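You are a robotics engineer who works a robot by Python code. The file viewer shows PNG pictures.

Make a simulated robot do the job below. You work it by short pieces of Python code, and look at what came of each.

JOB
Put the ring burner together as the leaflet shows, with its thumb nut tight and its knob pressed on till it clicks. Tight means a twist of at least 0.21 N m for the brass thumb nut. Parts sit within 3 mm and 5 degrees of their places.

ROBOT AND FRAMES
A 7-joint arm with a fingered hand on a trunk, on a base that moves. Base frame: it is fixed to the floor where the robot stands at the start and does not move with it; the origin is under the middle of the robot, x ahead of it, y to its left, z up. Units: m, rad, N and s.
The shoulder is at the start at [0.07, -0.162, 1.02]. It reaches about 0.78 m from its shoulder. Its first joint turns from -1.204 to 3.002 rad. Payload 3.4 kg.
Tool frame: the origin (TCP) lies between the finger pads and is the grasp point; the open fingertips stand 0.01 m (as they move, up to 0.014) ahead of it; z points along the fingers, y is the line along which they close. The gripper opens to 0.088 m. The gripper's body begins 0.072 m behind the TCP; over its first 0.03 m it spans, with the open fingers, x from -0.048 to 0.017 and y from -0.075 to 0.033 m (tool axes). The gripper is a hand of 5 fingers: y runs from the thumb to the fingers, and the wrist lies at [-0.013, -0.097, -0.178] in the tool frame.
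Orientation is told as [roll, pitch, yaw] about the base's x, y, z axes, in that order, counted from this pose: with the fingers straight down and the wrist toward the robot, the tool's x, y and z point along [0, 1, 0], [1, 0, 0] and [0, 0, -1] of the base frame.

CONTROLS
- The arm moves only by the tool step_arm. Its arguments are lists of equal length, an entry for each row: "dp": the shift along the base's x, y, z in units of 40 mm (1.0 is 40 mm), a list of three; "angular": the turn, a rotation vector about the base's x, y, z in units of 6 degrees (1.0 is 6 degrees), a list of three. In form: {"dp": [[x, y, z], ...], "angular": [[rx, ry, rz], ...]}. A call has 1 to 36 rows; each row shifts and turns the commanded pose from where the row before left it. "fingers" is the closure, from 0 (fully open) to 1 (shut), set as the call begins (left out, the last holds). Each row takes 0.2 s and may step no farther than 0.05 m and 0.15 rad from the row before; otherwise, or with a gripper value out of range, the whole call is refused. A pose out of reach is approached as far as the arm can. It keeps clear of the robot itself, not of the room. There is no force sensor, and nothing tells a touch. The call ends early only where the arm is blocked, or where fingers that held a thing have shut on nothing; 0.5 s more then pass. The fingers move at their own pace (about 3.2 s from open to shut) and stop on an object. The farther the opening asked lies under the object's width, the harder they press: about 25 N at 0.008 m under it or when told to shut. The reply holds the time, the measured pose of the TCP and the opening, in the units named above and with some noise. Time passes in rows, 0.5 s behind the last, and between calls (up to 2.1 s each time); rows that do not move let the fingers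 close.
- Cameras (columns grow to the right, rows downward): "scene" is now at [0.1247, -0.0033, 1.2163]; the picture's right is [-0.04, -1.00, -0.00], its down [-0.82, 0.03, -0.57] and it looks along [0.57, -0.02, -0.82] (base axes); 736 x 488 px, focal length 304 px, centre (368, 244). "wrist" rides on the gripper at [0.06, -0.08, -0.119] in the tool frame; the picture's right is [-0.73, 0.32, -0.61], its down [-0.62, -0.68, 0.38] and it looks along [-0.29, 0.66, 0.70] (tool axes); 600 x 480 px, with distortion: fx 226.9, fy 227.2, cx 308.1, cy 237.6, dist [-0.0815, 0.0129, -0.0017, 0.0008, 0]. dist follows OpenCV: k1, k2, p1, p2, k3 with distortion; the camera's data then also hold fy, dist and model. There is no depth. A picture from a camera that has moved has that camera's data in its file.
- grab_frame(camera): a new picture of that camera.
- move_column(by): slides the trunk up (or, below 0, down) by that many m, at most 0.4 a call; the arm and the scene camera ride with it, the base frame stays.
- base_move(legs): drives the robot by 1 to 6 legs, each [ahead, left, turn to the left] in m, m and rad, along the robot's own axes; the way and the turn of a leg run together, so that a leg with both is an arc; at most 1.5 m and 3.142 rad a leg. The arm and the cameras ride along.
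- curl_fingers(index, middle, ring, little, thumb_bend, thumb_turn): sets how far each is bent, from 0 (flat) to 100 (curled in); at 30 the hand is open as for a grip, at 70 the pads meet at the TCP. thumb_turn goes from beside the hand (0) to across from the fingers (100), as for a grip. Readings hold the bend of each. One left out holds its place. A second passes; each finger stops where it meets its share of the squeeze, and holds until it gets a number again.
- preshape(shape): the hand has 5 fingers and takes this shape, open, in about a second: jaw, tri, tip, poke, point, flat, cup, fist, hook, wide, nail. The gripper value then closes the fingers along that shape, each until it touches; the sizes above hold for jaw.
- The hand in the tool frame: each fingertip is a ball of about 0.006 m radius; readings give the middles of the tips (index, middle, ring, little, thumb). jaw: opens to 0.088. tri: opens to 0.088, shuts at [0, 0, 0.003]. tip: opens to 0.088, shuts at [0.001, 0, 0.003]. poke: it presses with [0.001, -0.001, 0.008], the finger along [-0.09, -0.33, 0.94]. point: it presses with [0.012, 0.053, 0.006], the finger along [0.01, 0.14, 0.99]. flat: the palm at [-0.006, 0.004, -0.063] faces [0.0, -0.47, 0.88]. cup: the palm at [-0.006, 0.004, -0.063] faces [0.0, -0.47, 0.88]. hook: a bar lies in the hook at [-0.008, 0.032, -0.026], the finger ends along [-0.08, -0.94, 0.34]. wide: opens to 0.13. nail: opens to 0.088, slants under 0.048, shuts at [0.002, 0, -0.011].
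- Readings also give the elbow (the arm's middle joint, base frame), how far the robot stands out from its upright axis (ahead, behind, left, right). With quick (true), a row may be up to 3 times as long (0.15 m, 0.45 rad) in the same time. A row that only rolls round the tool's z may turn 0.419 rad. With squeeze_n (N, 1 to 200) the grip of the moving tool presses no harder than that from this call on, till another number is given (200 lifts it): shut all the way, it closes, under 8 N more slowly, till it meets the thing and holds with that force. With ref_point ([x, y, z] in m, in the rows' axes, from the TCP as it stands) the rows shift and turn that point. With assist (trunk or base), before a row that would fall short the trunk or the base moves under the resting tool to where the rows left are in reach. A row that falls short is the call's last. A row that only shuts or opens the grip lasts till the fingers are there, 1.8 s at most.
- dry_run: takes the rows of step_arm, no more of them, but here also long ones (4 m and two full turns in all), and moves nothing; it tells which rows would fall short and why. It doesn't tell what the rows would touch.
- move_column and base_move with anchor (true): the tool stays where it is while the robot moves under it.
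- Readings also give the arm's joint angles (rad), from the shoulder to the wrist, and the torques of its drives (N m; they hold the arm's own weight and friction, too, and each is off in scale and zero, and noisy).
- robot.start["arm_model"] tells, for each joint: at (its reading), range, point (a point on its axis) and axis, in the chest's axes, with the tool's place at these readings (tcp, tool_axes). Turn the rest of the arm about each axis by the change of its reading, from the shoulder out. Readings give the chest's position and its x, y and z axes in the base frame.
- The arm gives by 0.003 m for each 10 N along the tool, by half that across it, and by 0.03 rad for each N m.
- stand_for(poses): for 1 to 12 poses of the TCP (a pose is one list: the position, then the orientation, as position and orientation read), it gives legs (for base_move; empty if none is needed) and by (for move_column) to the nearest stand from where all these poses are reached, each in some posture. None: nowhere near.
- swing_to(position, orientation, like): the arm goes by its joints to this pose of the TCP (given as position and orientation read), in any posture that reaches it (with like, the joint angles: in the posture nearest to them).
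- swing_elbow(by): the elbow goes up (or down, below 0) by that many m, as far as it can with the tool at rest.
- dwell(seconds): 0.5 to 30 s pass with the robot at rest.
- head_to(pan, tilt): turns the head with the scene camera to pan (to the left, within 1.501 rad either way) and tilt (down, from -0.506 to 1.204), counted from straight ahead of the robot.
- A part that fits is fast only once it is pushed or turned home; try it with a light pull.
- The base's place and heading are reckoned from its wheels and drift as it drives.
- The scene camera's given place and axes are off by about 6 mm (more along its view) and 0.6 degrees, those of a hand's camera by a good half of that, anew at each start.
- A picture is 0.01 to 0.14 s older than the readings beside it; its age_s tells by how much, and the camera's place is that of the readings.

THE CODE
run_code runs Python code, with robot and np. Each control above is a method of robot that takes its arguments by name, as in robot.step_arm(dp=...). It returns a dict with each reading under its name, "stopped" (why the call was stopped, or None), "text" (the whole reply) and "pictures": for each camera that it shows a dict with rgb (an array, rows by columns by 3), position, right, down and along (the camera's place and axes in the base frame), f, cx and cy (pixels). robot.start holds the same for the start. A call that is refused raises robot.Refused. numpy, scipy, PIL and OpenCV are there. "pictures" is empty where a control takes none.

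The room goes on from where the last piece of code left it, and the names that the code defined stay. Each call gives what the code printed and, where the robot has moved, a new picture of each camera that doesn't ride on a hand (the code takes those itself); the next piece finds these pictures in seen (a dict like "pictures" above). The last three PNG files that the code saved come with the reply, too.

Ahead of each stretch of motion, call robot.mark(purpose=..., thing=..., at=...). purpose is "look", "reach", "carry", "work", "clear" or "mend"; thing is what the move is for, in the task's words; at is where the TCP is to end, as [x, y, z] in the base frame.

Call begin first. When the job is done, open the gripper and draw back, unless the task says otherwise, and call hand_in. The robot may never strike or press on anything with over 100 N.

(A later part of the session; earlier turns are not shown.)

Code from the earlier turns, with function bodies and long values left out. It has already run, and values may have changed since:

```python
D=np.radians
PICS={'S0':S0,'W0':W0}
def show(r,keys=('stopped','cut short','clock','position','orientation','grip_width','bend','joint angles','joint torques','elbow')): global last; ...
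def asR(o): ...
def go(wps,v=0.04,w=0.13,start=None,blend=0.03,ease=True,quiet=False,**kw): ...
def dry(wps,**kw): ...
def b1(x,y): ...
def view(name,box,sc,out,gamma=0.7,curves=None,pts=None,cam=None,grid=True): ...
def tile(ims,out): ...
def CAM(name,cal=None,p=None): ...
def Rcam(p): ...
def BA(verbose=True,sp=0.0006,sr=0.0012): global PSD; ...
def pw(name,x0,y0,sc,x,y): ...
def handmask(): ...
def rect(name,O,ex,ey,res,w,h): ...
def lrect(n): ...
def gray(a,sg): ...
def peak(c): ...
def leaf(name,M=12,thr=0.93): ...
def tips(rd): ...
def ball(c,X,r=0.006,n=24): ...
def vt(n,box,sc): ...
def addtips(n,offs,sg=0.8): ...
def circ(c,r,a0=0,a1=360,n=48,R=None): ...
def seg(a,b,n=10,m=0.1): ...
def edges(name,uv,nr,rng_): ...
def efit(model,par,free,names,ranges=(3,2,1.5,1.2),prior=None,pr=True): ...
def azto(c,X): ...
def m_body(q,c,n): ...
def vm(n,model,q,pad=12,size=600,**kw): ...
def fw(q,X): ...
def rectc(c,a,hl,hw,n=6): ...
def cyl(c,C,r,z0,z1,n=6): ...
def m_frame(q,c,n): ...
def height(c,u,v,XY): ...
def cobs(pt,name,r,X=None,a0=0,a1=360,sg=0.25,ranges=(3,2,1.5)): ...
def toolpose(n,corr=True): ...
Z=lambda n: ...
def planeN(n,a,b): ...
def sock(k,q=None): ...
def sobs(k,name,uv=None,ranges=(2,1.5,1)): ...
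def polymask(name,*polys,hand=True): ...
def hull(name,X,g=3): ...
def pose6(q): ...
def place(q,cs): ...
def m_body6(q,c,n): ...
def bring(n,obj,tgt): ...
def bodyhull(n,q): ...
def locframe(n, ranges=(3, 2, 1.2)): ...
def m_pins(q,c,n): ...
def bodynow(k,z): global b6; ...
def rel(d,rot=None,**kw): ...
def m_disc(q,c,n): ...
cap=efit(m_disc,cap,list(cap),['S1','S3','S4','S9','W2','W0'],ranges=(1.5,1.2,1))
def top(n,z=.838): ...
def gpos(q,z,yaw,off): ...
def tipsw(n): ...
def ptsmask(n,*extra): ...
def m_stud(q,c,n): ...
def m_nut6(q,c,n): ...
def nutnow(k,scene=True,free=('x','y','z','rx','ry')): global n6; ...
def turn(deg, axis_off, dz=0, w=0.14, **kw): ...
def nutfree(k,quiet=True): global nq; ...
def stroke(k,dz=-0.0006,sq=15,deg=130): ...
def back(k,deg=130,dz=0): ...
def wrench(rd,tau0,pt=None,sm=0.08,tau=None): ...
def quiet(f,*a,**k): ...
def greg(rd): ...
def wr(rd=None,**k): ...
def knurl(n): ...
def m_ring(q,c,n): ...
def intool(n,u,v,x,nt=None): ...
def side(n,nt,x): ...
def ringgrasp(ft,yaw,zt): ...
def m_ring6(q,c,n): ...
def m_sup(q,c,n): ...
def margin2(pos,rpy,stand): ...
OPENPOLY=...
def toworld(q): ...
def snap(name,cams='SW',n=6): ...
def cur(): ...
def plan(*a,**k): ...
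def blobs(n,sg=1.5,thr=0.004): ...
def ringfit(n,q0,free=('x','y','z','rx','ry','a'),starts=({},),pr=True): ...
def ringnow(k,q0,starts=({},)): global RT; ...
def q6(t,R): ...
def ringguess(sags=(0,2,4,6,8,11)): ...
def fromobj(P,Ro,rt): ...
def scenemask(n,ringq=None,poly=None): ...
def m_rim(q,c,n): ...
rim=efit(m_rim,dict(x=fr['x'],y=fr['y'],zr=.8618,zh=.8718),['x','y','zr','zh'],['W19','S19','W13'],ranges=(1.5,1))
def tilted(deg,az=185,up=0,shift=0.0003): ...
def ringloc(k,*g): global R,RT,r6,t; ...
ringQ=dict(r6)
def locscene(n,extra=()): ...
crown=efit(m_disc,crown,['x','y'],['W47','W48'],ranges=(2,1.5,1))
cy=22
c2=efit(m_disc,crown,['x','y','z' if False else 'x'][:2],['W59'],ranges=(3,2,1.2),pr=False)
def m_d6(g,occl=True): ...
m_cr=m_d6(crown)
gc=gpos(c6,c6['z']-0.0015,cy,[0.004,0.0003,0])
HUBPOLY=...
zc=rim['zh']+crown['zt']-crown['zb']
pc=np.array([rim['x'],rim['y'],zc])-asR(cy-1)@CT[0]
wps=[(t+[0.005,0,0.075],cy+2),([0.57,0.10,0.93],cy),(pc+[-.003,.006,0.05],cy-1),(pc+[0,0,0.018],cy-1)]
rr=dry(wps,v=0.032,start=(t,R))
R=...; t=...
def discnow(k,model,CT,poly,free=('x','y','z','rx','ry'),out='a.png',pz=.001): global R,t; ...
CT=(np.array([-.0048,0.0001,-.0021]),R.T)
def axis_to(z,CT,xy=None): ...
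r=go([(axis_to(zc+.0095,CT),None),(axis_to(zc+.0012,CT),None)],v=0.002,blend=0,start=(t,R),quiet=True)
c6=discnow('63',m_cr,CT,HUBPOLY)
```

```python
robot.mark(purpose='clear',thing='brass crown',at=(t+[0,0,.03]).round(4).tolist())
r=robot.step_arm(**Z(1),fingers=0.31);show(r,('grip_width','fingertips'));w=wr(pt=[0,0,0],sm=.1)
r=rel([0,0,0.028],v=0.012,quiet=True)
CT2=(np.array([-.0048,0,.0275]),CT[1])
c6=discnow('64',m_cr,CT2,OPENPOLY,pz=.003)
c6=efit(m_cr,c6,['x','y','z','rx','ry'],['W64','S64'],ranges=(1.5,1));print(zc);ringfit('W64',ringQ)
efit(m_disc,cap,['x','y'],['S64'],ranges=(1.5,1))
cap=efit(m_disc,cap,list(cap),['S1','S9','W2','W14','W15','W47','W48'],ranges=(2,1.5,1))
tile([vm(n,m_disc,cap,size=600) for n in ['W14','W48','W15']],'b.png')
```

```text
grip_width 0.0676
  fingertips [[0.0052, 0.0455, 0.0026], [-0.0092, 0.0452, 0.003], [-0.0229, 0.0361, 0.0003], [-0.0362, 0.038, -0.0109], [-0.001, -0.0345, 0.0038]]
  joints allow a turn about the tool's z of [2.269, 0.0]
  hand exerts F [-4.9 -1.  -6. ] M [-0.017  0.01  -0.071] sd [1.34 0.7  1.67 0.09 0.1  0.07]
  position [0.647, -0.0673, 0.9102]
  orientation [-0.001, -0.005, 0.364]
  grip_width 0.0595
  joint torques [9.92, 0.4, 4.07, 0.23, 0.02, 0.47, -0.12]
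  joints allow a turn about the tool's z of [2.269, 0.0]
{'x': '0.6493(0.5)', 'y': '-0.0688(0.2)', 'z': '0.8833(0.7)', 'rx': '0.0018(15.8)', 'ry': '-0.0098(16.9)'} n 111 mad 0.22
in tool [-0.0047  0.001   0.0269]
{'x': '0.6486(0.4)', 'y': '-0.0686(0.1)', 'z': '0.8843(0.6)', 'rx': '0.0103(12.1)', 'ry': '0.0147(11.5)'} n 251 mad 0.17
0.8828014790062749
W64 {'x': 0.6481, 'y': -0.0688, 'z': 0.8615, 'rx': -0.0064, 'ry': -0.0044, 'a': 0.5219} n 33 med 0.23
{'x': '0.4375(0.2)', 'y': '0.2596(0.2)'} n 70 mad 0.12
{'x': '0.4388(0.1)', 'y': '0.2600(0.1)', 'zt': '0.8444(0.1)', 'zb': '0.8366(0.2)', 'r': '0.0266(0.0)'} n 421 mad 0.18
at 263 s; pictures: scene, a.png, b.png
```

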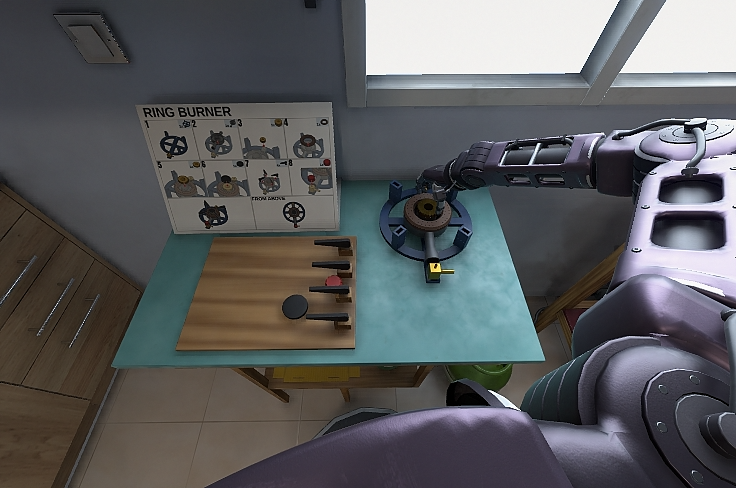

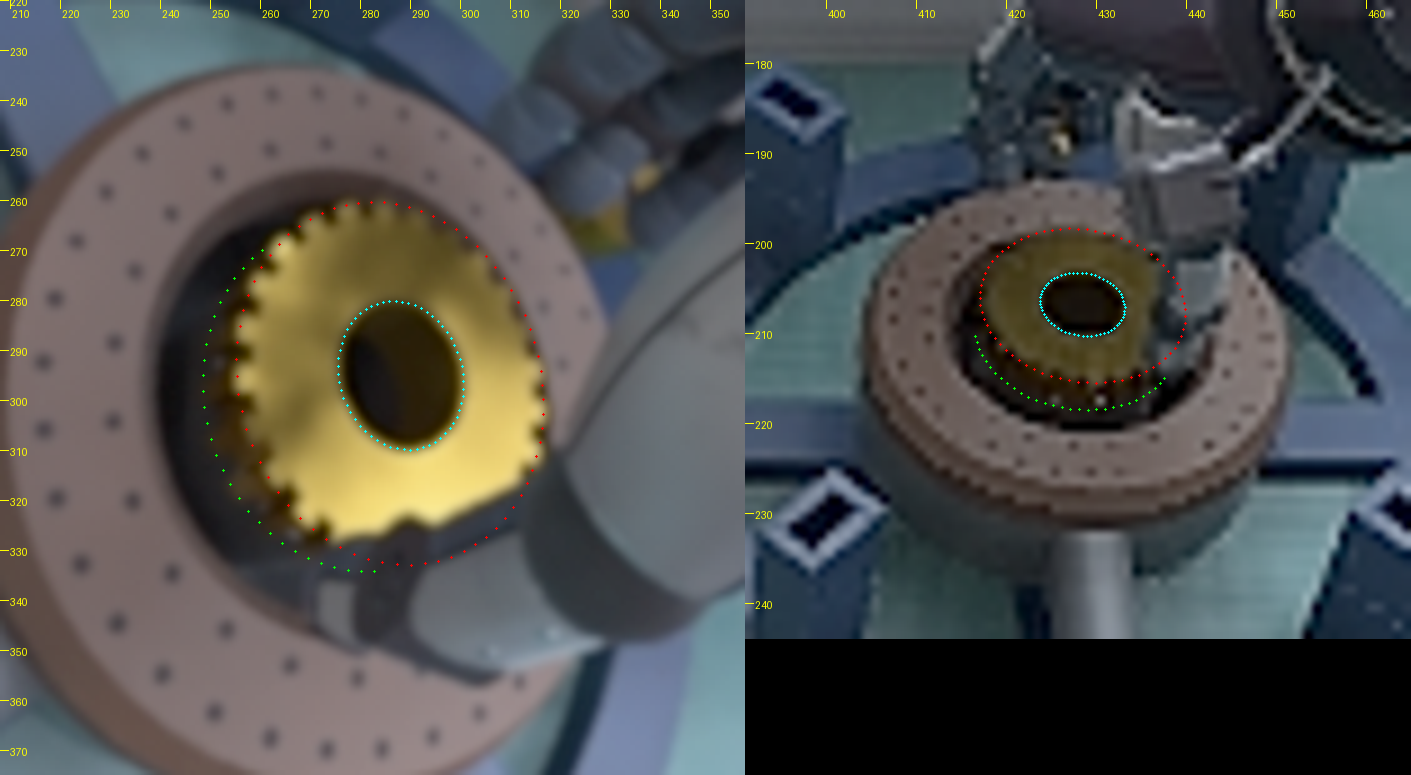

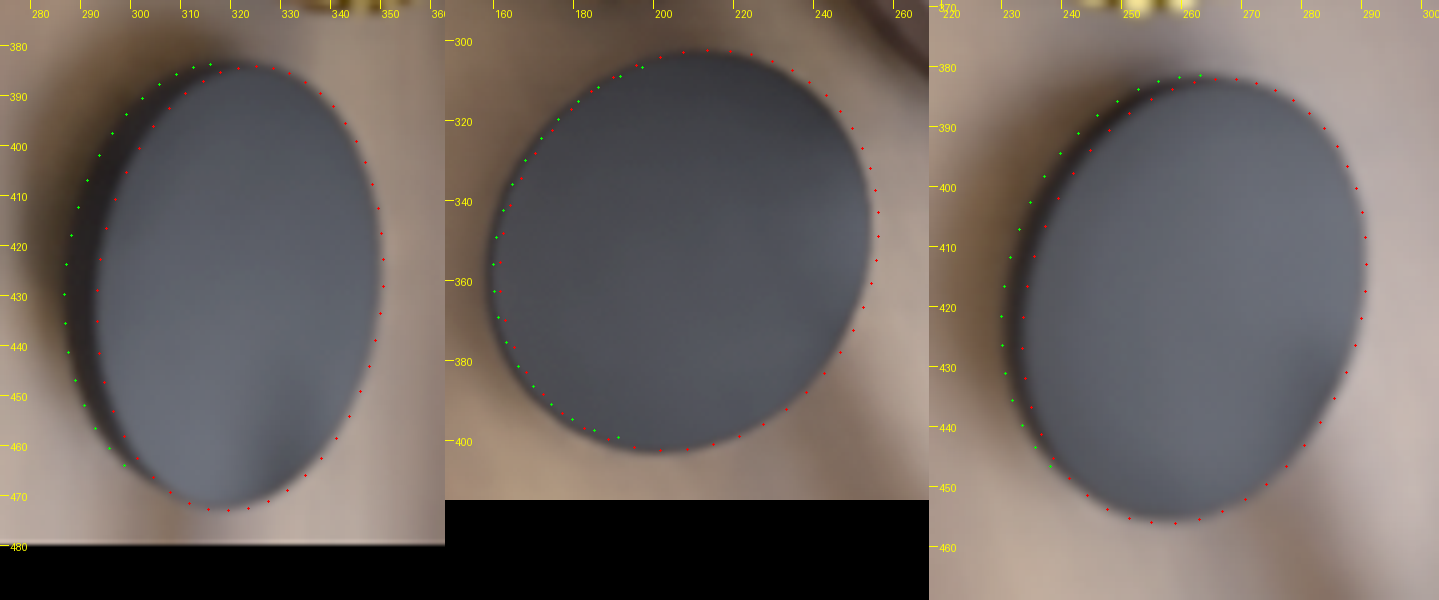

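```python
crownQ=dict(c6);cap.update(x=.4378,y=.2598)
ky=12;gk=gpos(cap,0.8433,ky,[0.004,0.0003,0])
wps=[(t+[-0.01,0.03,0.02],24),([0.54,0.16,0.925],32),(gk+[0.004,0,0.062],24),(gk+[0,0,0.028],ky)]
rr=dry(wps+[(gk,ky)],v=0.032,start=(t,R))
if 'every row' in rr['text']:
    robot.mark(purpose='reach',thing='black cap',at=gk.round(4).tolist())
    r=go(wps,v=0.032,blend=0.015,start=(t,R),fingers=0.235);print(last['fingertips'])
    snap('65');polymask('W65',OPENPOLY)
    m_cp=m_d6(cap)
    k6=efit(m_cp,dict(x=cap['x'],y=cap['y'],z=cap['zt'],rx=0,ry=0,a=0),['x','y','z'],['W65'],ranges=(4,3,2,1.2),prior=dict(z=.0005))
    vm('W65',lambda q,c,n:m_cp(q,c,n)+[ball(c,X) for X in tipsw(n)],k6,pad=60,size=1000).save('a.png')
```

```text
17 every row is in reach
fingertips at the last pose, as now bent (base frame): [[0.472, 0.274, 0.84], [0.475, 0.261, 0.839], [0.479, 0.247, 0.843], [0.482, 0.235, 0.854], [0.401, 0.255, 0.841]]
  clock 267.1
  position [0.4373, 0.2625, 0.8717]
  orientation [-0.001, 0.007, 0.206]
  grip_width 0.066
  bend [40.0, 39.0, 40.0, 40.0, 40.0, 99.0]
  joint angles [1.398, 0.171, -2.143, 1.955, 0.553, -1.407, 2.149]
  joint torques [11.23, -0.56, 3.8, 1.52, -0.25, -0.34, -0.12]
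  elbow [0.4503, 0.03, 1.1792]
  joints allow a turn about the tool's z of [1.396, -6.283]
[[0.0049, 0.0387, 0.0027], [-0.0089, 0.0402, 0.0034], [-0.0225, 0.0398, -0.0004], [-0.0352, 0.0398, -0.0116], [-0.0009, -0.0403, 0.0016]]
{'x': '0.4391(0.3)', 'y': '0.2600(0.1)', 'z': '0.8435(0.5)'} n 74 mad 0.16
at 267 s; pictures: scene, a.png
```

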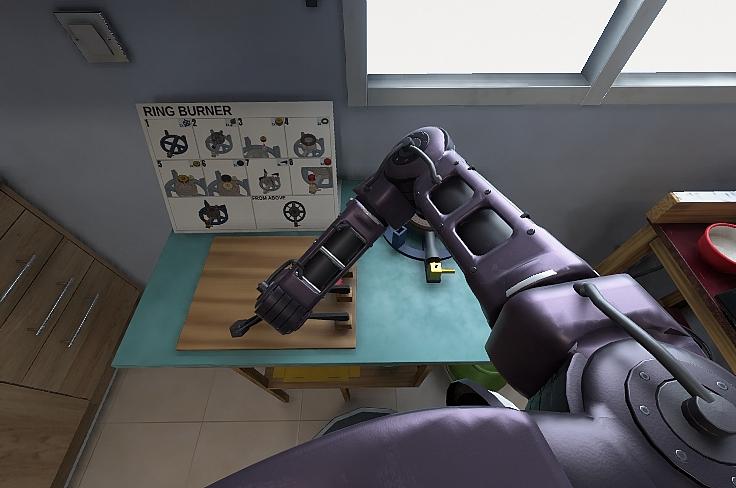

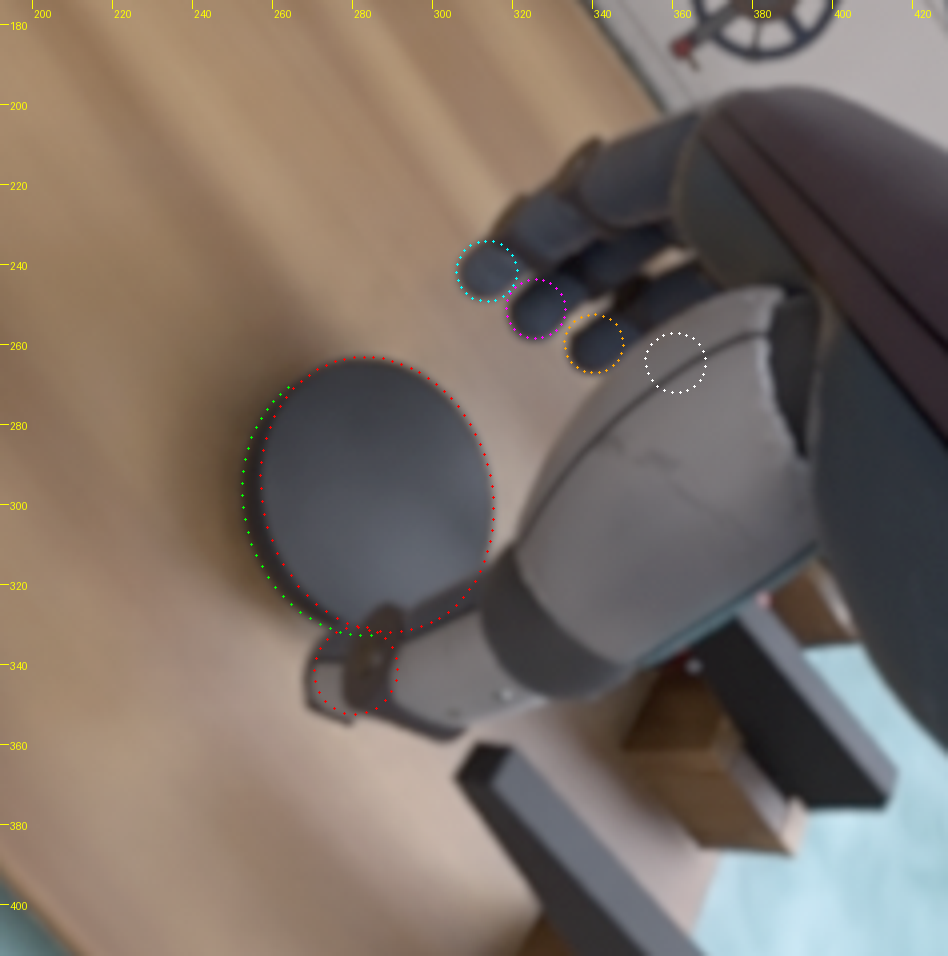

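```python
gk=gpos(k6,k6['z']-0.0010,ky,[0.004,0.0003,0])
r=go([(gk,ky)],v=0.011,start=toolpose('W65'),quiet=True);w=wr(pt=[0,0,0],sm=.1)
snap('66a','W')
r=robot.step_arm(**Z(1),fingers=1.0,squeeze_n=12);show(r,('grip_width','fingertips','bend'))
snap('66','W')
for n in('W66a','W66'):
    polymask(n,HUBPOLY,hand=False)
    k6=efit(m_cp,k6,['x','y','z']+(['rx','ry'] if n=='W66' else []),[n],ranges=(4,3,2,1.2),prior=dict(z=.0007))
    t,R=toolpose(n);KT=(R.T@(pose6(k6)[0]-t),R.T@pose6(k6)[1]);print(KT[0])
tile([vm(n,lambda q,c,n:m_cp(q,c,n)+[ball(c,X) for X in tipsw(n)],k6,pad=20,size=800) for n in('W66a','W66')],'a.png')
```

```text
position [0.4386, 0.2606, 0.8436]
  orientation [-0.002, -0.002, 0.205]
  grip_width 0.066
  joint torques [10.65, -0.3, 3.5, 1.55, -0.33, -0.25, -0.08]
  joints allow a turn about the tool's z of [1.396, -6.283]
  hand exerts F [0.2 0.  0.1] M [0.006 0.025 0.013] sd [0.6  0.66 1.05 0.09 0.09 0.06]
  grip_width 0.0466
  bend [48.0, 47.0, 53.0, 54.0, 50.0, 100.0]
  fingertips [[0.0049, 0.0301, 0.0036], [-0.0093, 0.0311, 0.0032], [-0.0224, 0.0252, -0.0002], [-0.036, 0.026, -0.01], [0.0003, -0.0304, 0.003]]
  joints allow a turn about the tool's z of [1.396, -6.283]
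{'x': '0.4383(0.8)', 'y': '0.2602(0.2)', 'z': '0.8439(1.3)'} n 43 mad 0.23
[-0.0025 -0.0009 -0.0016]
{'x': '0.4389(0.6)', 'y': '0.2602(0.2)', 'z': '0.8441(0.9)', 'rx': '0.0174(17.8)', 'ry': '0.0336(17.4)'} n 44 mad 0.07
[-0.0029 -0.0005 -0.0029]
at 271 s; pictures: scene, a.png
```

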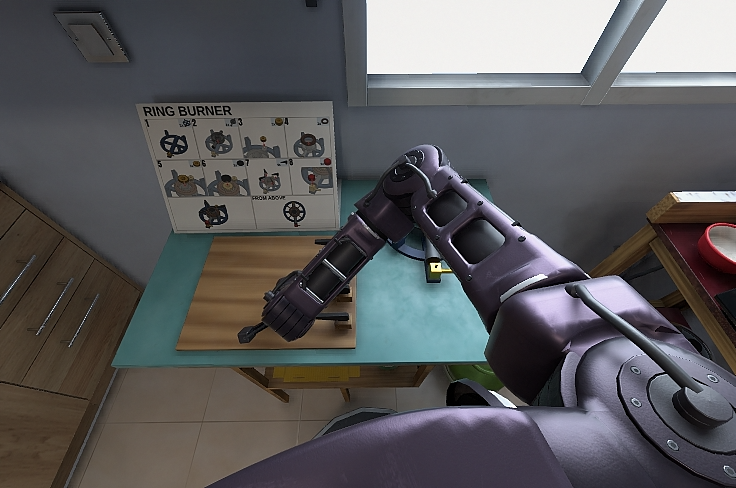

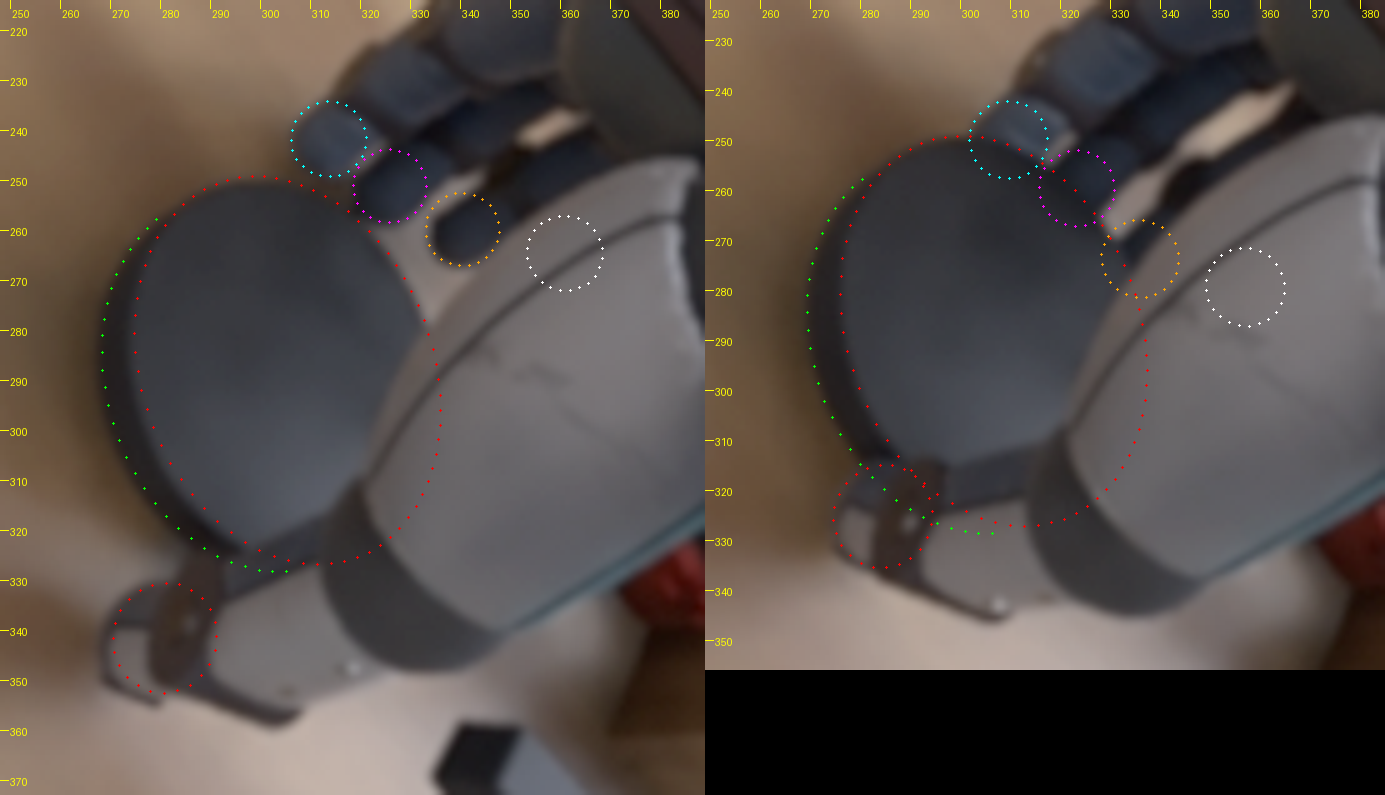

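```python
KT=(np.array([-.0034,-.0003,-.002]),R.T);zk=.8835+.0075
py=20;cxy=np.array([.6486,-.0688])
pk=np.r_[cxy,zk]-asR(py)@KT[0]
wps=[(t+[0.0,0.003,0.035],ky+2),(t+[0.008,0.003,0.075],28),([0.56,0.10,0.93],28),(pk+[-.003,.006,0.04],py),(pk+[0,0,0.014],py)]
rr=dry(wps,v=0.03,blend=0.016,start=(t,R))
if 'every row' in rr['text']:
    robot.mark(purpose='carry',thing='black cap',at=pk.round(4).tolist())
    r=go(wps,v=0.03,blend=0.016,start=(t,R));print(last['fingertips'])
    k6=discnow('67',m_cp,KT,HUBPOLY,pz=.0007)
    k6=efit(m_cp,k6,['x','y','z','rx','ry'],['W67','S67'],ranges=(1.5,1));print(R.T@(pose6(k6)[0]-t))
```

```text
19 every row is in reach
fingertips at the last pose, as now bent (base frame): [[0.673, -0.053, 0.902], [0.678, -0.066, 0.902], [0.677, -0.081, 0.905], [0.683, -0.093, 0.915], [0.618, -0.078, 0.902]]
  clock 275.2
  position [0.646, -0.0679, 0.9049]
  orientation [0.002, -0.003, 0.354]
  grip_width 0.0455
  bend [49.0, 48.0, 54.0, 54.0, 50.0, 100.0]
  joint angles [1.669, 1.033, -2.325, 1.538, 1.047, -0.342, 0.848]
  joint torques [9.95, -0.54, 4.5, 0.02, -0.13, 0.4, -0.03]
  elbow [0.3817, -0.2182, 1.246]
  joints allow a turn about the tool's z of [2.269, 0.0]
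[[0.0052, 0.0293, 0.0032], [-0.0089, 0.0297, 0.0032], [-0.0231, 0.0239, -0.0001], [-0.0359, 0.0243, -0.0104], [0.0003, -0.029, 0.0024]]
{'x': '0.6465(0.8)', 'y': '-0.0695(0.2)', 'z': '0.9065(1.1)', 'rx': '0.0056(22.2)', 'ry': '0.0307(22.3)'} n 44 mad 0.2
in tool [-0.003  -0.0012 -0.0023]
{'x': '0.6474(0.8)', 'y': '-0.0696(0.1)', 'z': '0.9055(1.1)', 'rx': '0.0090(19.1)', 'ry': '0.0084(15.9)'} n 118 mad 0.21
[-0.0035 -0.0004 -0.0013]
at 275 s; pictures: scene, a.png
```

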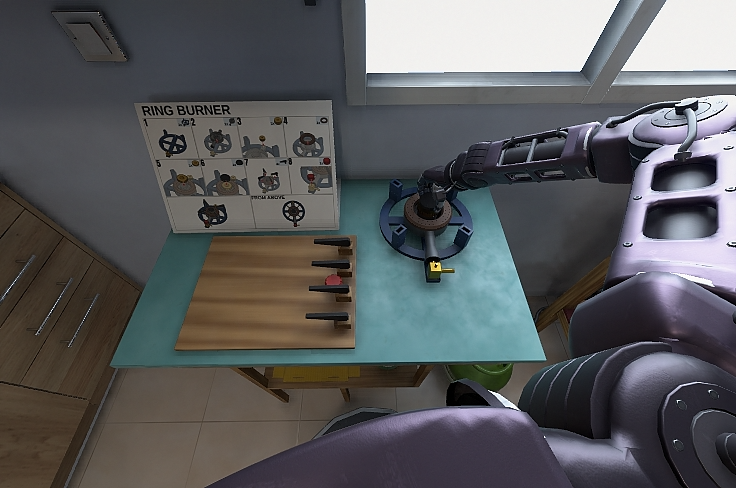

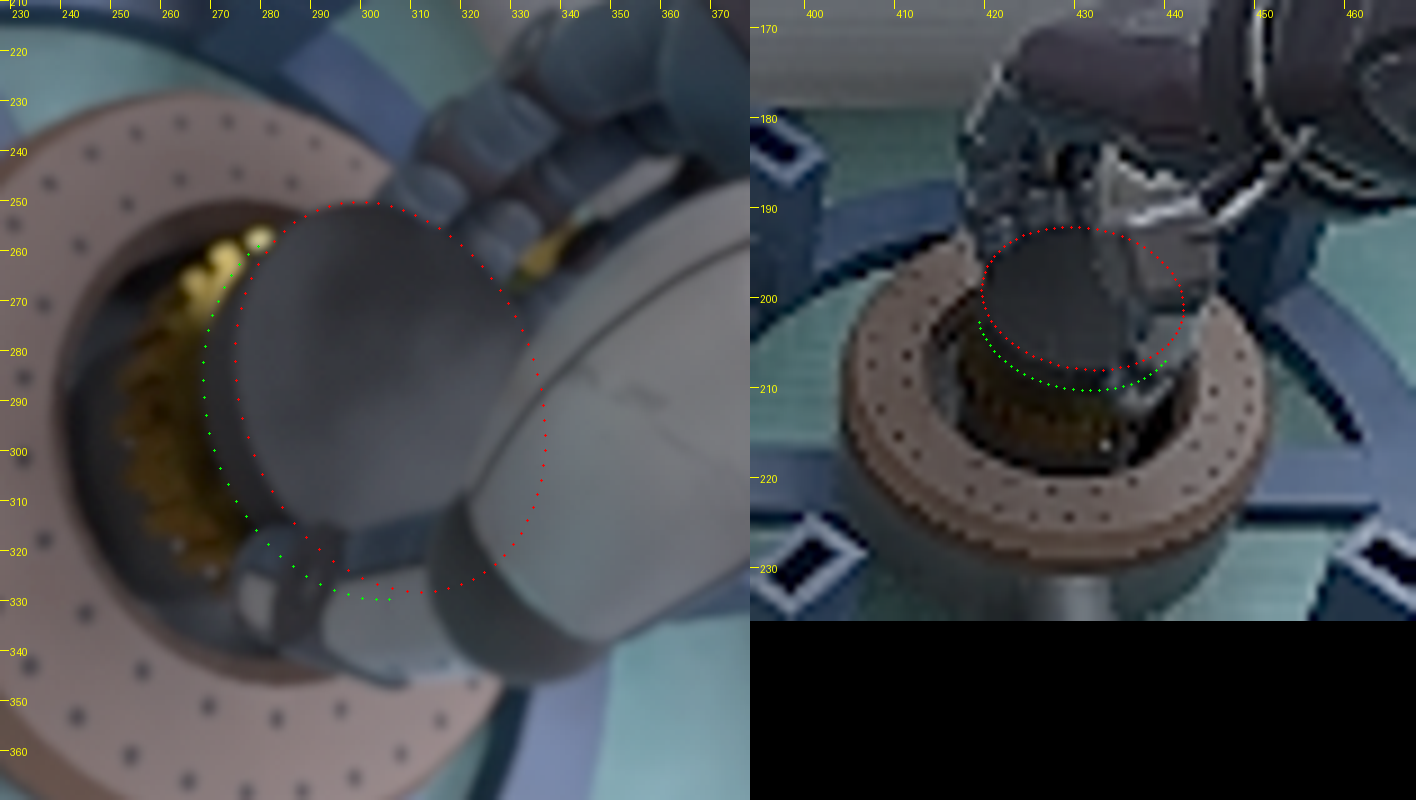

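```python
KT=(np.array([-.0034,-.0005,-.0016]),R.T)
r=go([(axis_to(zk+.010,KT,cxy),None),(axis_to(zk+.0015,KT,cxy),None)],v=0.002,blend=0,start=(t,R),quiet=True);w=wr(pt=[0,0,0],sm=.1)
k6=discnow('68',m_cp,KT,HUBPOLY,pz=.0007)
```

```text
position [0.6472, -0.069, 0.8919]
  orientation [0.002, -0.003, 0.354]
  grip_width 0.0454
  joint torques [10.15, 0.62, 4.12, -0.12, -0.05, 0.45, -0.09]
  joints allow a turn about the tool's z of [2.269, 0.0]
  hand exerts F [ 0.3 -0.3  0.5] M [ 0.028 -0.01   0.026] sd [1.33 0.7  1.66 0.09 0.1  0.07]
{'x': '0.6486(0.6)', 'y': '-0.0694(0.1)', 'z': '0.8927(0.9)', 'rx': '0.0096(18.1)', 'ry': '0.0110(20.7)'} n 41 mad 0.07
in tool [-0.0035 -0.0007 -0.0017]
at 277 s; pictures: scene, a.png
```

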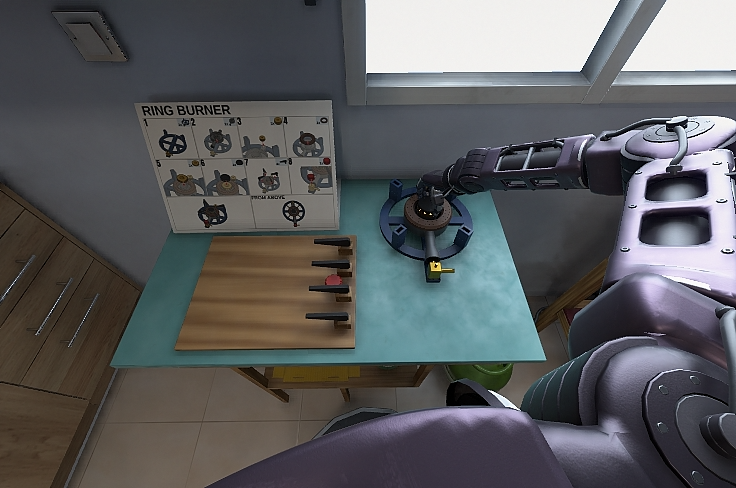

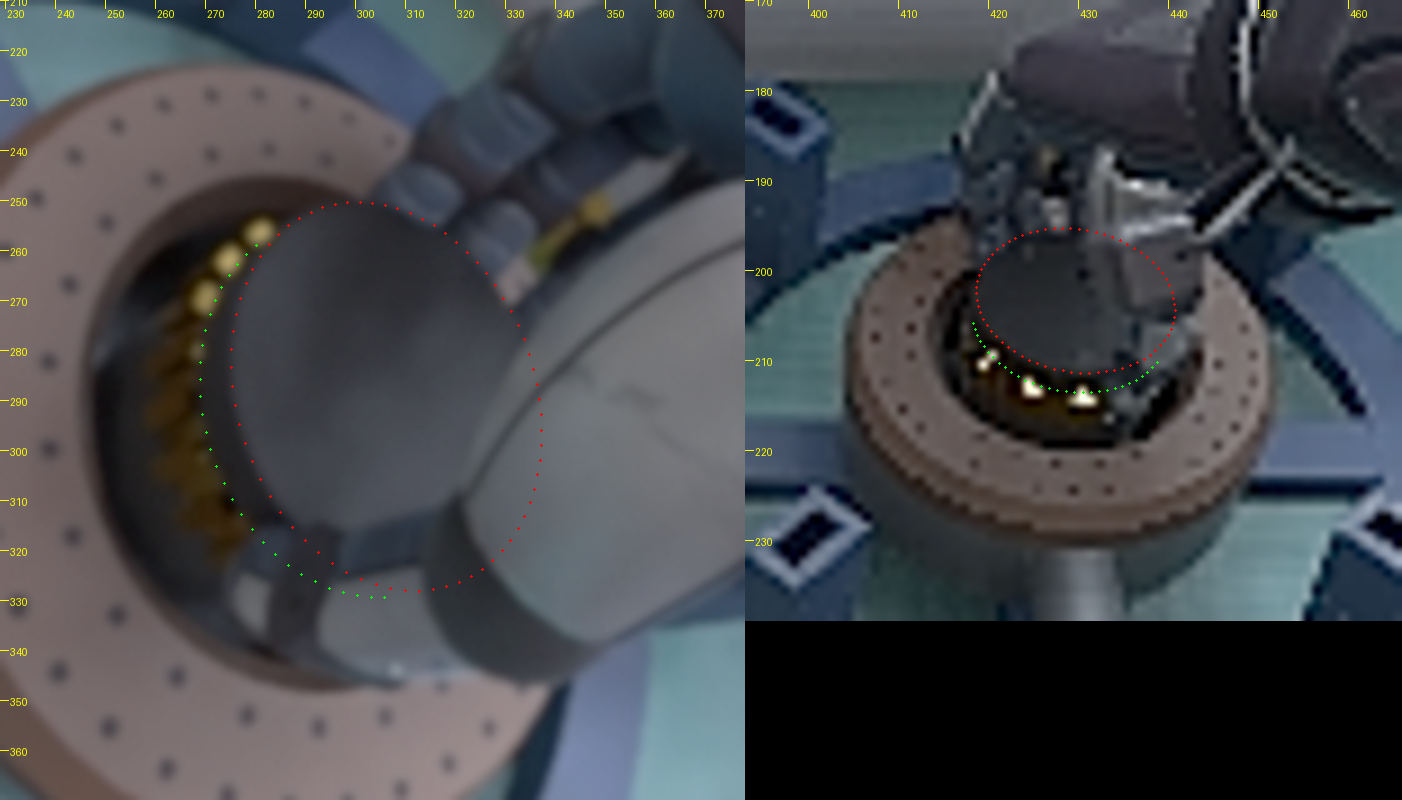

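```python
r=rel([0,0.0003,-0.0016],v=0.002,quiet=True,ease=False)
robot.mark(purpose='clear',thing='black cap',at=(t+[0,0,.03]).round(4).tolist())
r=robot.step_arm(**Z(1),fingers=0.28);show(r,('grip_width',))
r=rel([0,0,0.032],v=0.014,quiet=True)
k6=discnow('69',m_cp,(np.array([-.0034,0,.0305]),KT[1]),OPENPOLY,pz=.003)
k6=efit(m_cp,k6,['x','y','z','rx','ry'],['W69','S69'],ranges=(1.5,1));print(zk)
# supports: origin on the top face over the peg, x toward the tip
def m_sup(q,c,n):
    L,h,t2,b=q['L'],q['h'],q['t'],q['b'];tq,Rq=pose6(q);cl=Rq.T@(c['position']-tq);sd=np.sign(cl[1])
    o=[seg([-b+.005,s_*t2,0],[L,s_*t2,0],28,.04) for s_ in(1,-1)]+[seg([L,-t2,0],[L,t2,0],6,.25),seg([L,sd*t2,0],[L,sd*t2,-q['ht']],4,.25),seg([L,sd*t2,-q['ht']],[q['k'],sd*t2,-h],20,.06),seg([-b,sd*t2,-.005],[-b,sd*t2,-h],8,.15),seg([-b,sd*t2,-h],[q['k'],sd*t2,-h],8,.1),seg([-b+q['ch'],-t2,0],[-b+q['ch'],t2,0],6,.25)]
    if cl[0]>L:o.append(seg([L,-t2,-q['ht']],[L,t2,-q['ht']],5,.25))
    return place(q,o)
SG=dict(L=.066,h=.022,t=.004,b=.012,ht=.008,k=.010,ch=.003)
def m_sups(q,c,n):
    o=[]
    for i in VIS[n]: o+=m_sup(dict(q,x=q['x%d'%i],y=q['y%d'%i],rx=0,ry=0),c,n)
    return o
VIS={'S0':[1,2,3,4],'S1':[1,2,3,4],'S9':[1,2,3,4],'S19':[1,2,3,4],'W2':[1,2],'W7':[2],'W15':[3,4],'W40':[3,4],'W47':[3]}
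sq=dict(SG,z=.877,a=D(84.7))
for i in range(1,5): sq['x%d'%i]=.3965+.0597*(i-1);sq['y%d'%i]=.1635-.0055*(i-1)
PICS['W40']['mask'][330:,300:450]=1
sq=efit(m_sups,sq,[k for k in sq if k!='b'],list(VIS),ranges=(3,2,1.5,1));SG={k:sq[k] for k in SG}
tile([vm(n,m_sups,sq,size=700) for n in ['S1','W15','W40']],'b.png')
```

```text
position [0.6482, -0.0673, 0.8908]
  orientation [0.002, -0.003, 0.354]
  grip_width 0.0454
  joint torques [9.48, -0.26, 4.15, -0.2, -0.11, 0.52, -0.04]
  joints allow a turn about the tool's z of [2.269, 0.0]
  grip_width 0.0641
  joints allow a turn about the tool's z of [2.269, 0.0]
  position [0.6482, -0.0671, 0.9218]
  orientation [0.0, -0.003, 0.354]
  grip_width 0.0637
  joint torques [9.83, -0.22, 4.32, 0.2, -0.01, 0.4, -0.1]
  joints allow a turn about the tool's z of [2.269, 0.0]
{'x': '0.6493(0.6)', 'y': '-0.0687(0.2)', 'z': '0.8910(1.0)', 'rx': '-0.0083(13.4)', 'ry': '0.0027(12.8)'} n 68 mad 0.13
in tool [-0.0033 -0.      0.0302]
{'x': '0.6491(0.3)', 'y': '-0.0686(0.1)', 'z': '0.8914(0.6)', 'rx': '-0.0128(10.9)', 'ry': '0.0107(8.3)'} n 163 mad 0.13
0.8909999999999999
{'L': '0.0708(0.1)', 'h': '0.0251(0.2)', 't': '0.0038(0.0)', 'ht': '0.0089(0.2)', 'k': '0.0050(0.9)', 'ch': '0.0044(0.2)', 'z': '0.8790(0.1)', 'a': '1.5046(1.6)', 'x1': '0.3956(0.1)', 'y1': '0.1594(0.1)', 'x2': '0.4554(0.1)', 'y2': '0.1537(0.1)', 'x3': '0.5150(0.1)', 'y3': '0.1482(0.1)', 'x4': '0.5748(0.1)', 'y4': '0.1420(0.2)'} n 2385 mad 0.22
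at 281 s; pictures: scene, a.png, b.png
```

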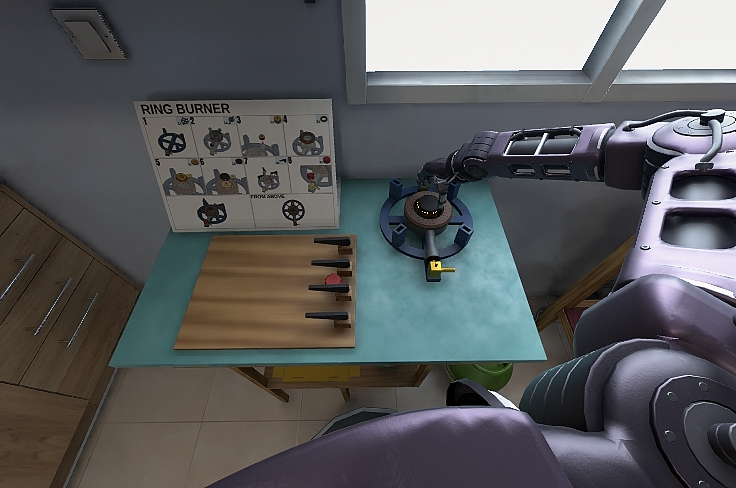

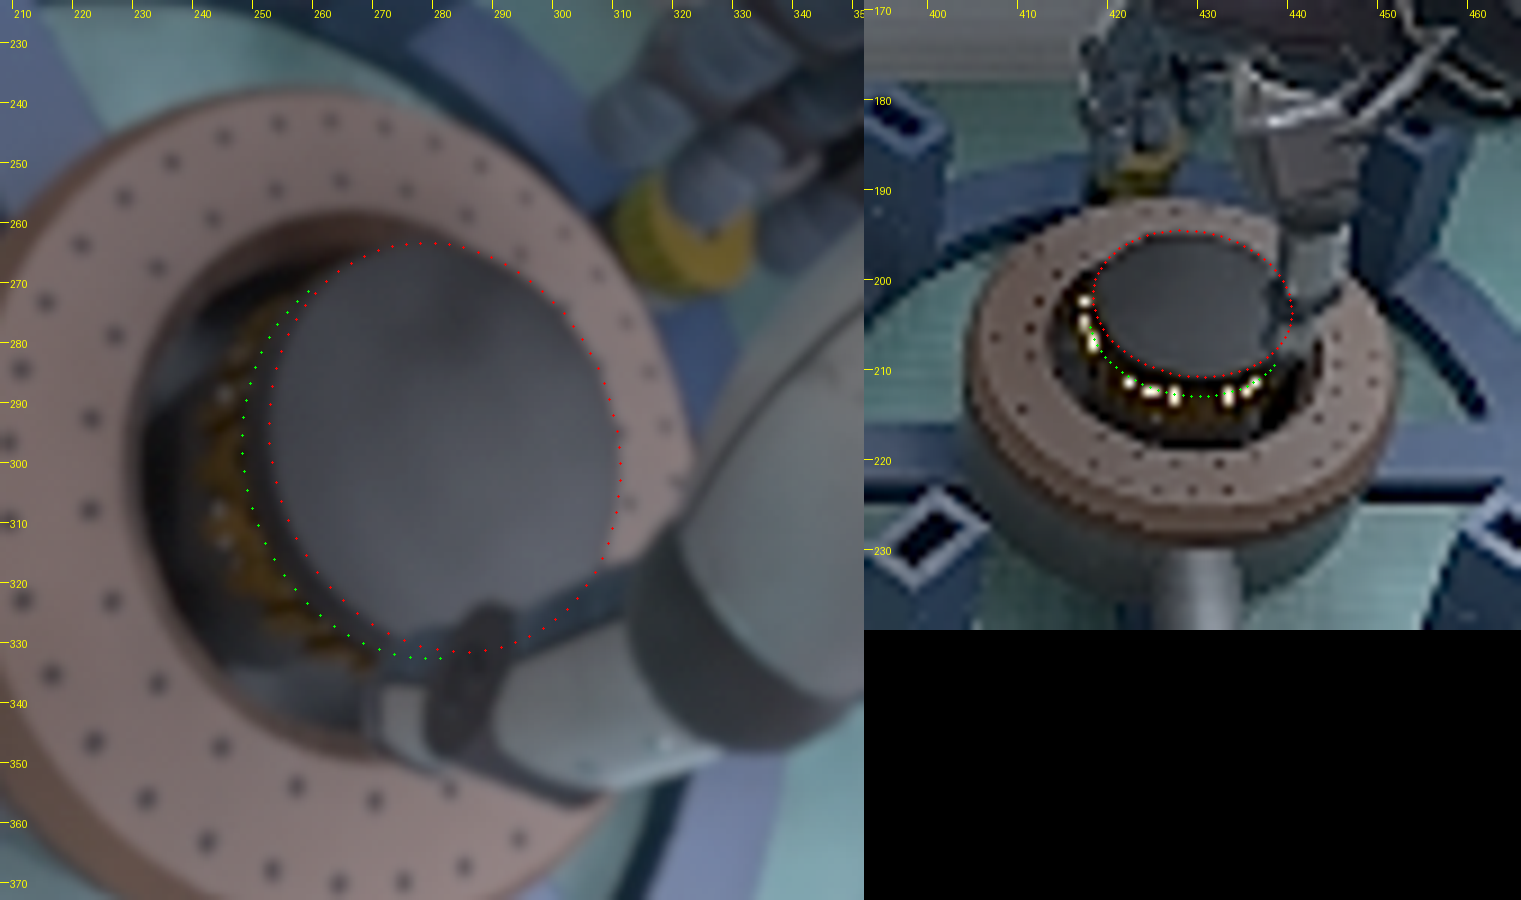

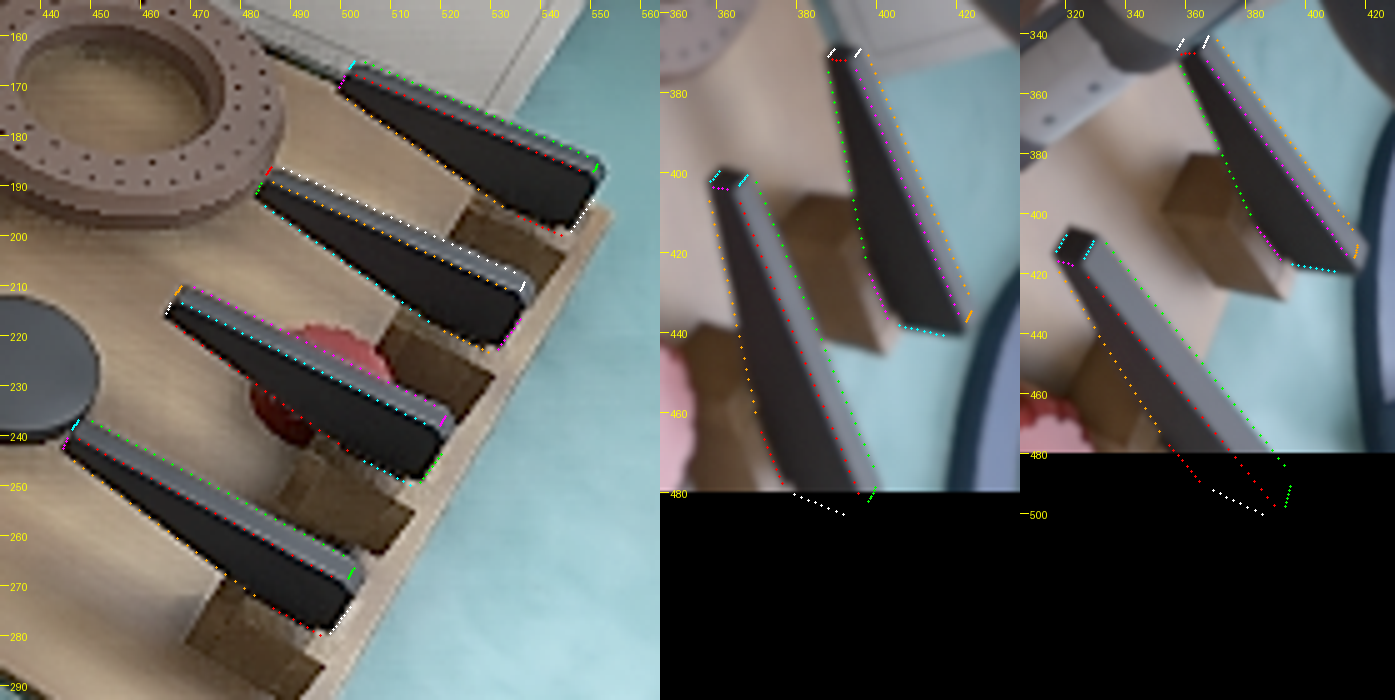

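```python
snap('70')
from PIL import Image
Image.fromarray(PICS['S70']['rgb']).resize((1472,976),Image.LANCZOS).save('a.png')
Image.fromarray(PICS['W70']['rgb']).resize((1200,960),Image.LANCZOS).save('b.png')
```

```text
at 281 s; pictures: a.png, b.png
```

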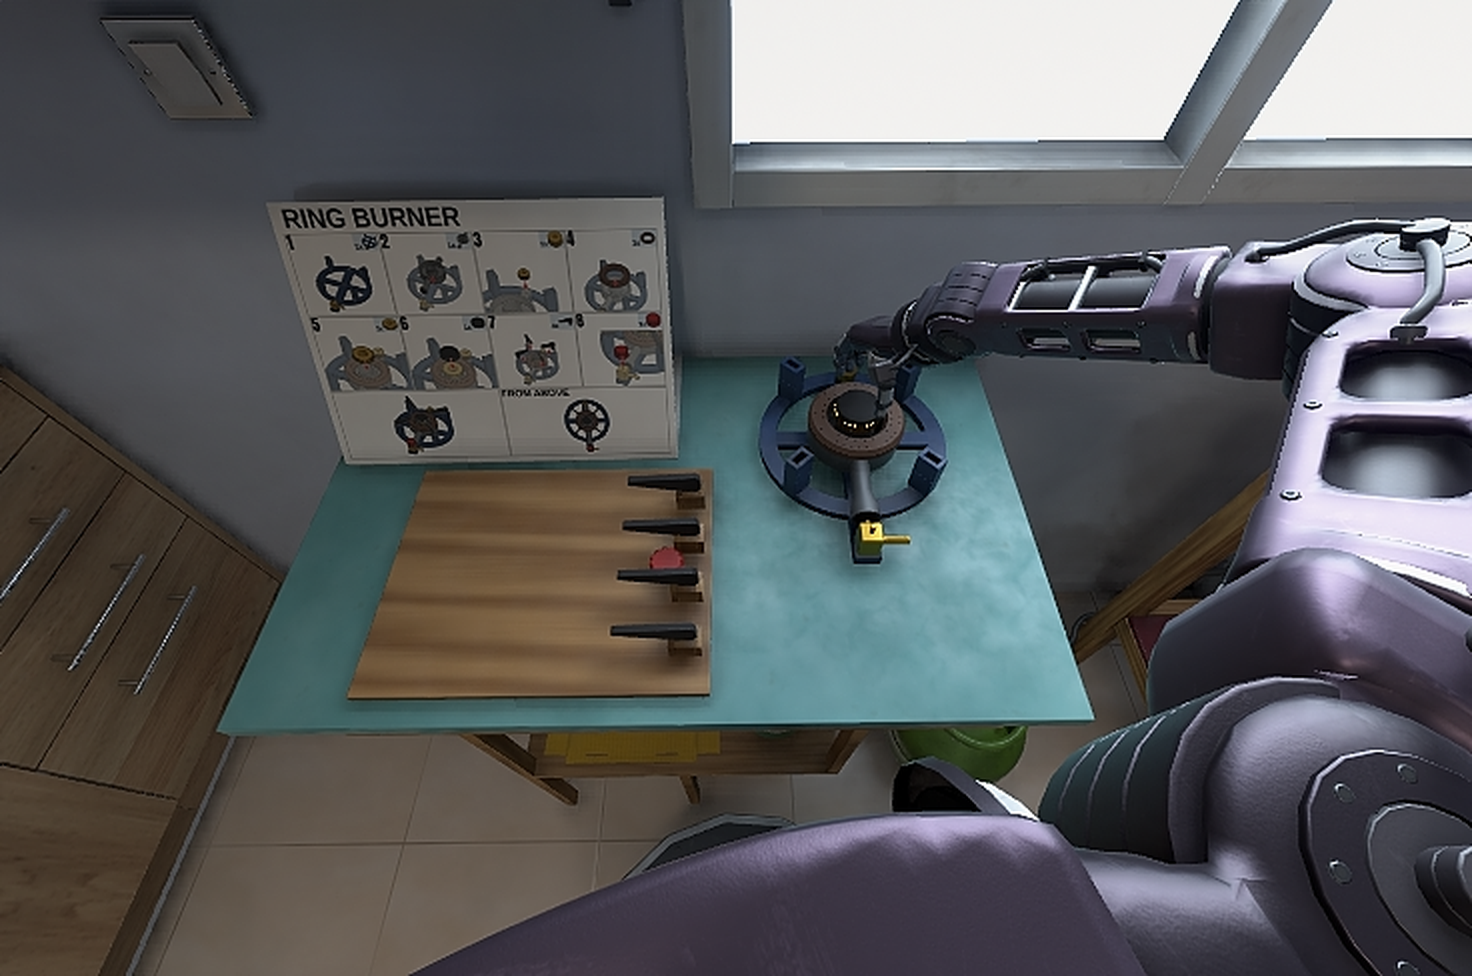

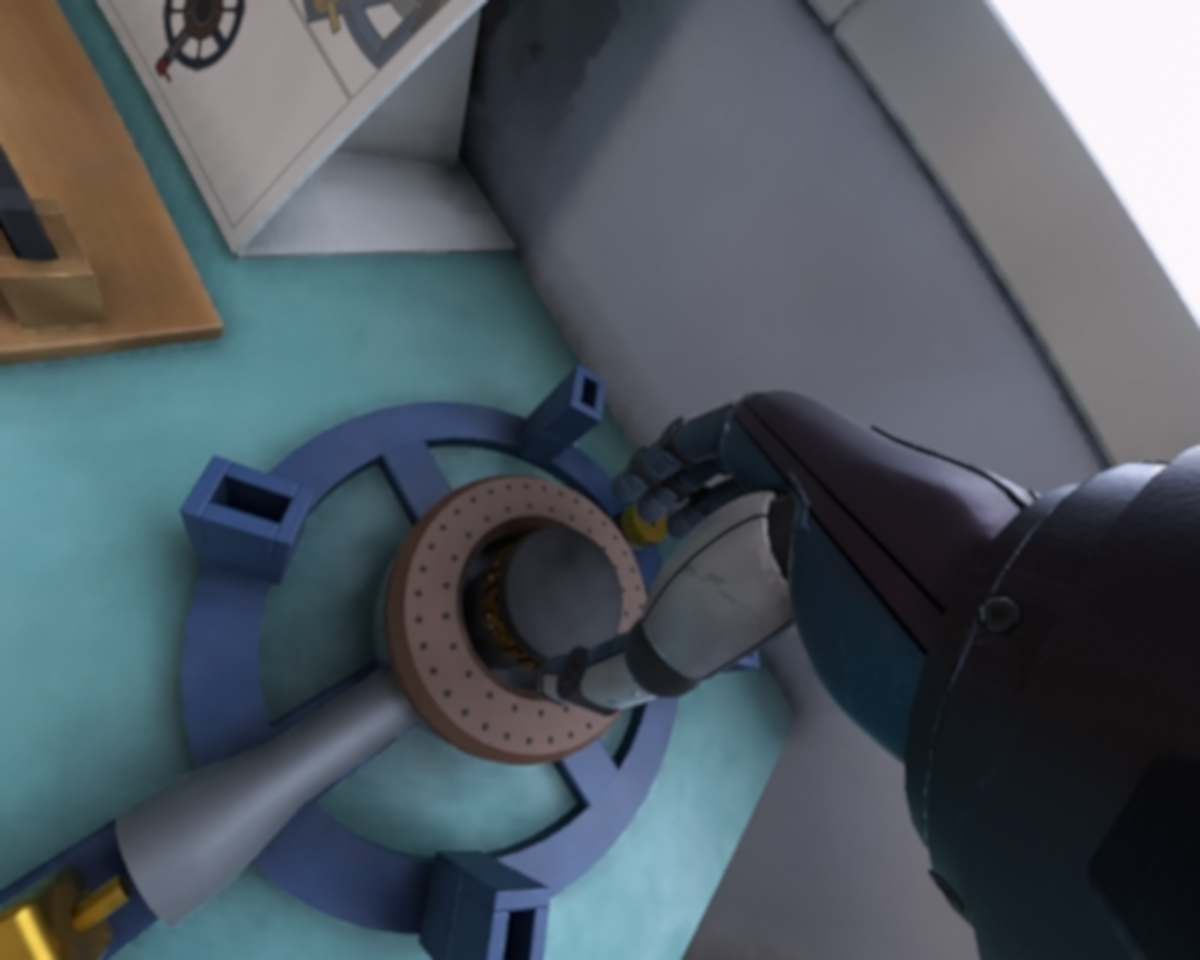

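```python
print(sorted(PICS.keys(),key=lambda s:(s[0],len(s),s)))
print(sq); print(VIS)
VIS['S70']=[1,2,3,4] if 'x4' in sq else [0,1,2,3]
locscene('S70')
tile([vm('S70',m_sups,sq,pad=12,size=900),view('S70',(293,225,365,335),8,None)],'a.png')
```

```text
['S0', 'S1', 'S2', 'S3', 'S4', 'S5', 'S7', 'S8', 'S9', 'S10', 'S11', 'S12', 'S13', 'S14', 'S15', 'S19', 'S20', 'S21', 'S22', 'S23', 'S24', 'S25', 'S26', 'S27', 'S28', 'S29', 'S30', 'S31', 'S32', 'S33', 'S34', 'S35', 'S37', 'S38', 'S40', 'S41', 'S44', 'S45', 'S46', 'S47', 'S48', 'S50', 'S51', 'S52', 'S53', 'S54', 'S55', 'S56', 'S57', 'S59', 'S61', 'S62', 'S63', 'S64', 'S65', 'S67', 'S68', 'S69', 'S70', 'W0', 'W1', 'W2', 'W3', 'W5', 'W6', 'W7', 'W8', 'W9', 'W10', 'W11', 'W12', 'W13', 'W14', 'W15', 'W16', 'W17', 'W18', 'W19', 'W20', 'W21', 'W22', 'W23', 'W24', 'W25', 'W26', 'W27', 'W28', 'W29', 'W30', 'W31', 'W32', 'W33', 'W34', 'W35', 'W37', 'W38', 'W40', 'W41', 'W42', 'W43', 'W44', 'W45', 'W46', 'W47', 'W48', 'W49', 'W50', 'W51', 'W52', 'W53', 'W54', 'W55', 'W56', 'W57', 'W58', 'W59', 'W60', 'W61', 'W62', 'W63', 'W64', 'W65', 'W66', 'W67', 'W68', 'W69', 'W70', 'W25a', 'W25b', 'W26a', 'W26b', 'W27a', 'W27b', 'W28a', 'W28b', 'W29a', 'W29b', 'W30a', 'W30b', 'W31a', 'W31b', 'W32a', 'W32b', 'W33a', 'W33b', 'W34a', 'W34b', 'W35a', 'W35b', 'W36a', 'W36b', 'W66a', 'W39_0', 'W39_1', 'W39_2', 'W39_3', 'W39_4', 'W39_5']
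{'L': np.float64(0.07079903110338714), 'h': np.float64(0.025079872686682835), 't': np.float64(0.003774611090697061), 'b': 0.012, 'ht': np.float64(0.008883145901496173), 'k': np.float64(0.004987833393978631), 'ch': np.float64(0.00438307474681277), 'z': np.float64(0.8789699668174916), 'a': np.float64(1.5046210487435923), 'x1': np.float64(0.395615796143478), 'y1': np.float64(0.15937262652882989), 'x2': np.float64(0.45538745674724845), 'y2': np.float64(0.1536783936529135), 'x3': np.float64(0.5149665482668401), 'y3': np.float64(0.14821523420525046), 'x4': np.float64(0.5747912806574464), 'y4': np.float64(0.14204039279256367)}
{'S0': [1, 2, 3, 4], 'S1': [1, 2, 3, 4], 'S9': [1, 2, 3, 4], 'S19': [1, 2, 3, 4], 'W2': [1, 2], 'W7': [2], 'W15': [3, 4], 'W40': [3, 4], 'W47': [3]}
at 281 s; pictures: a.png
```

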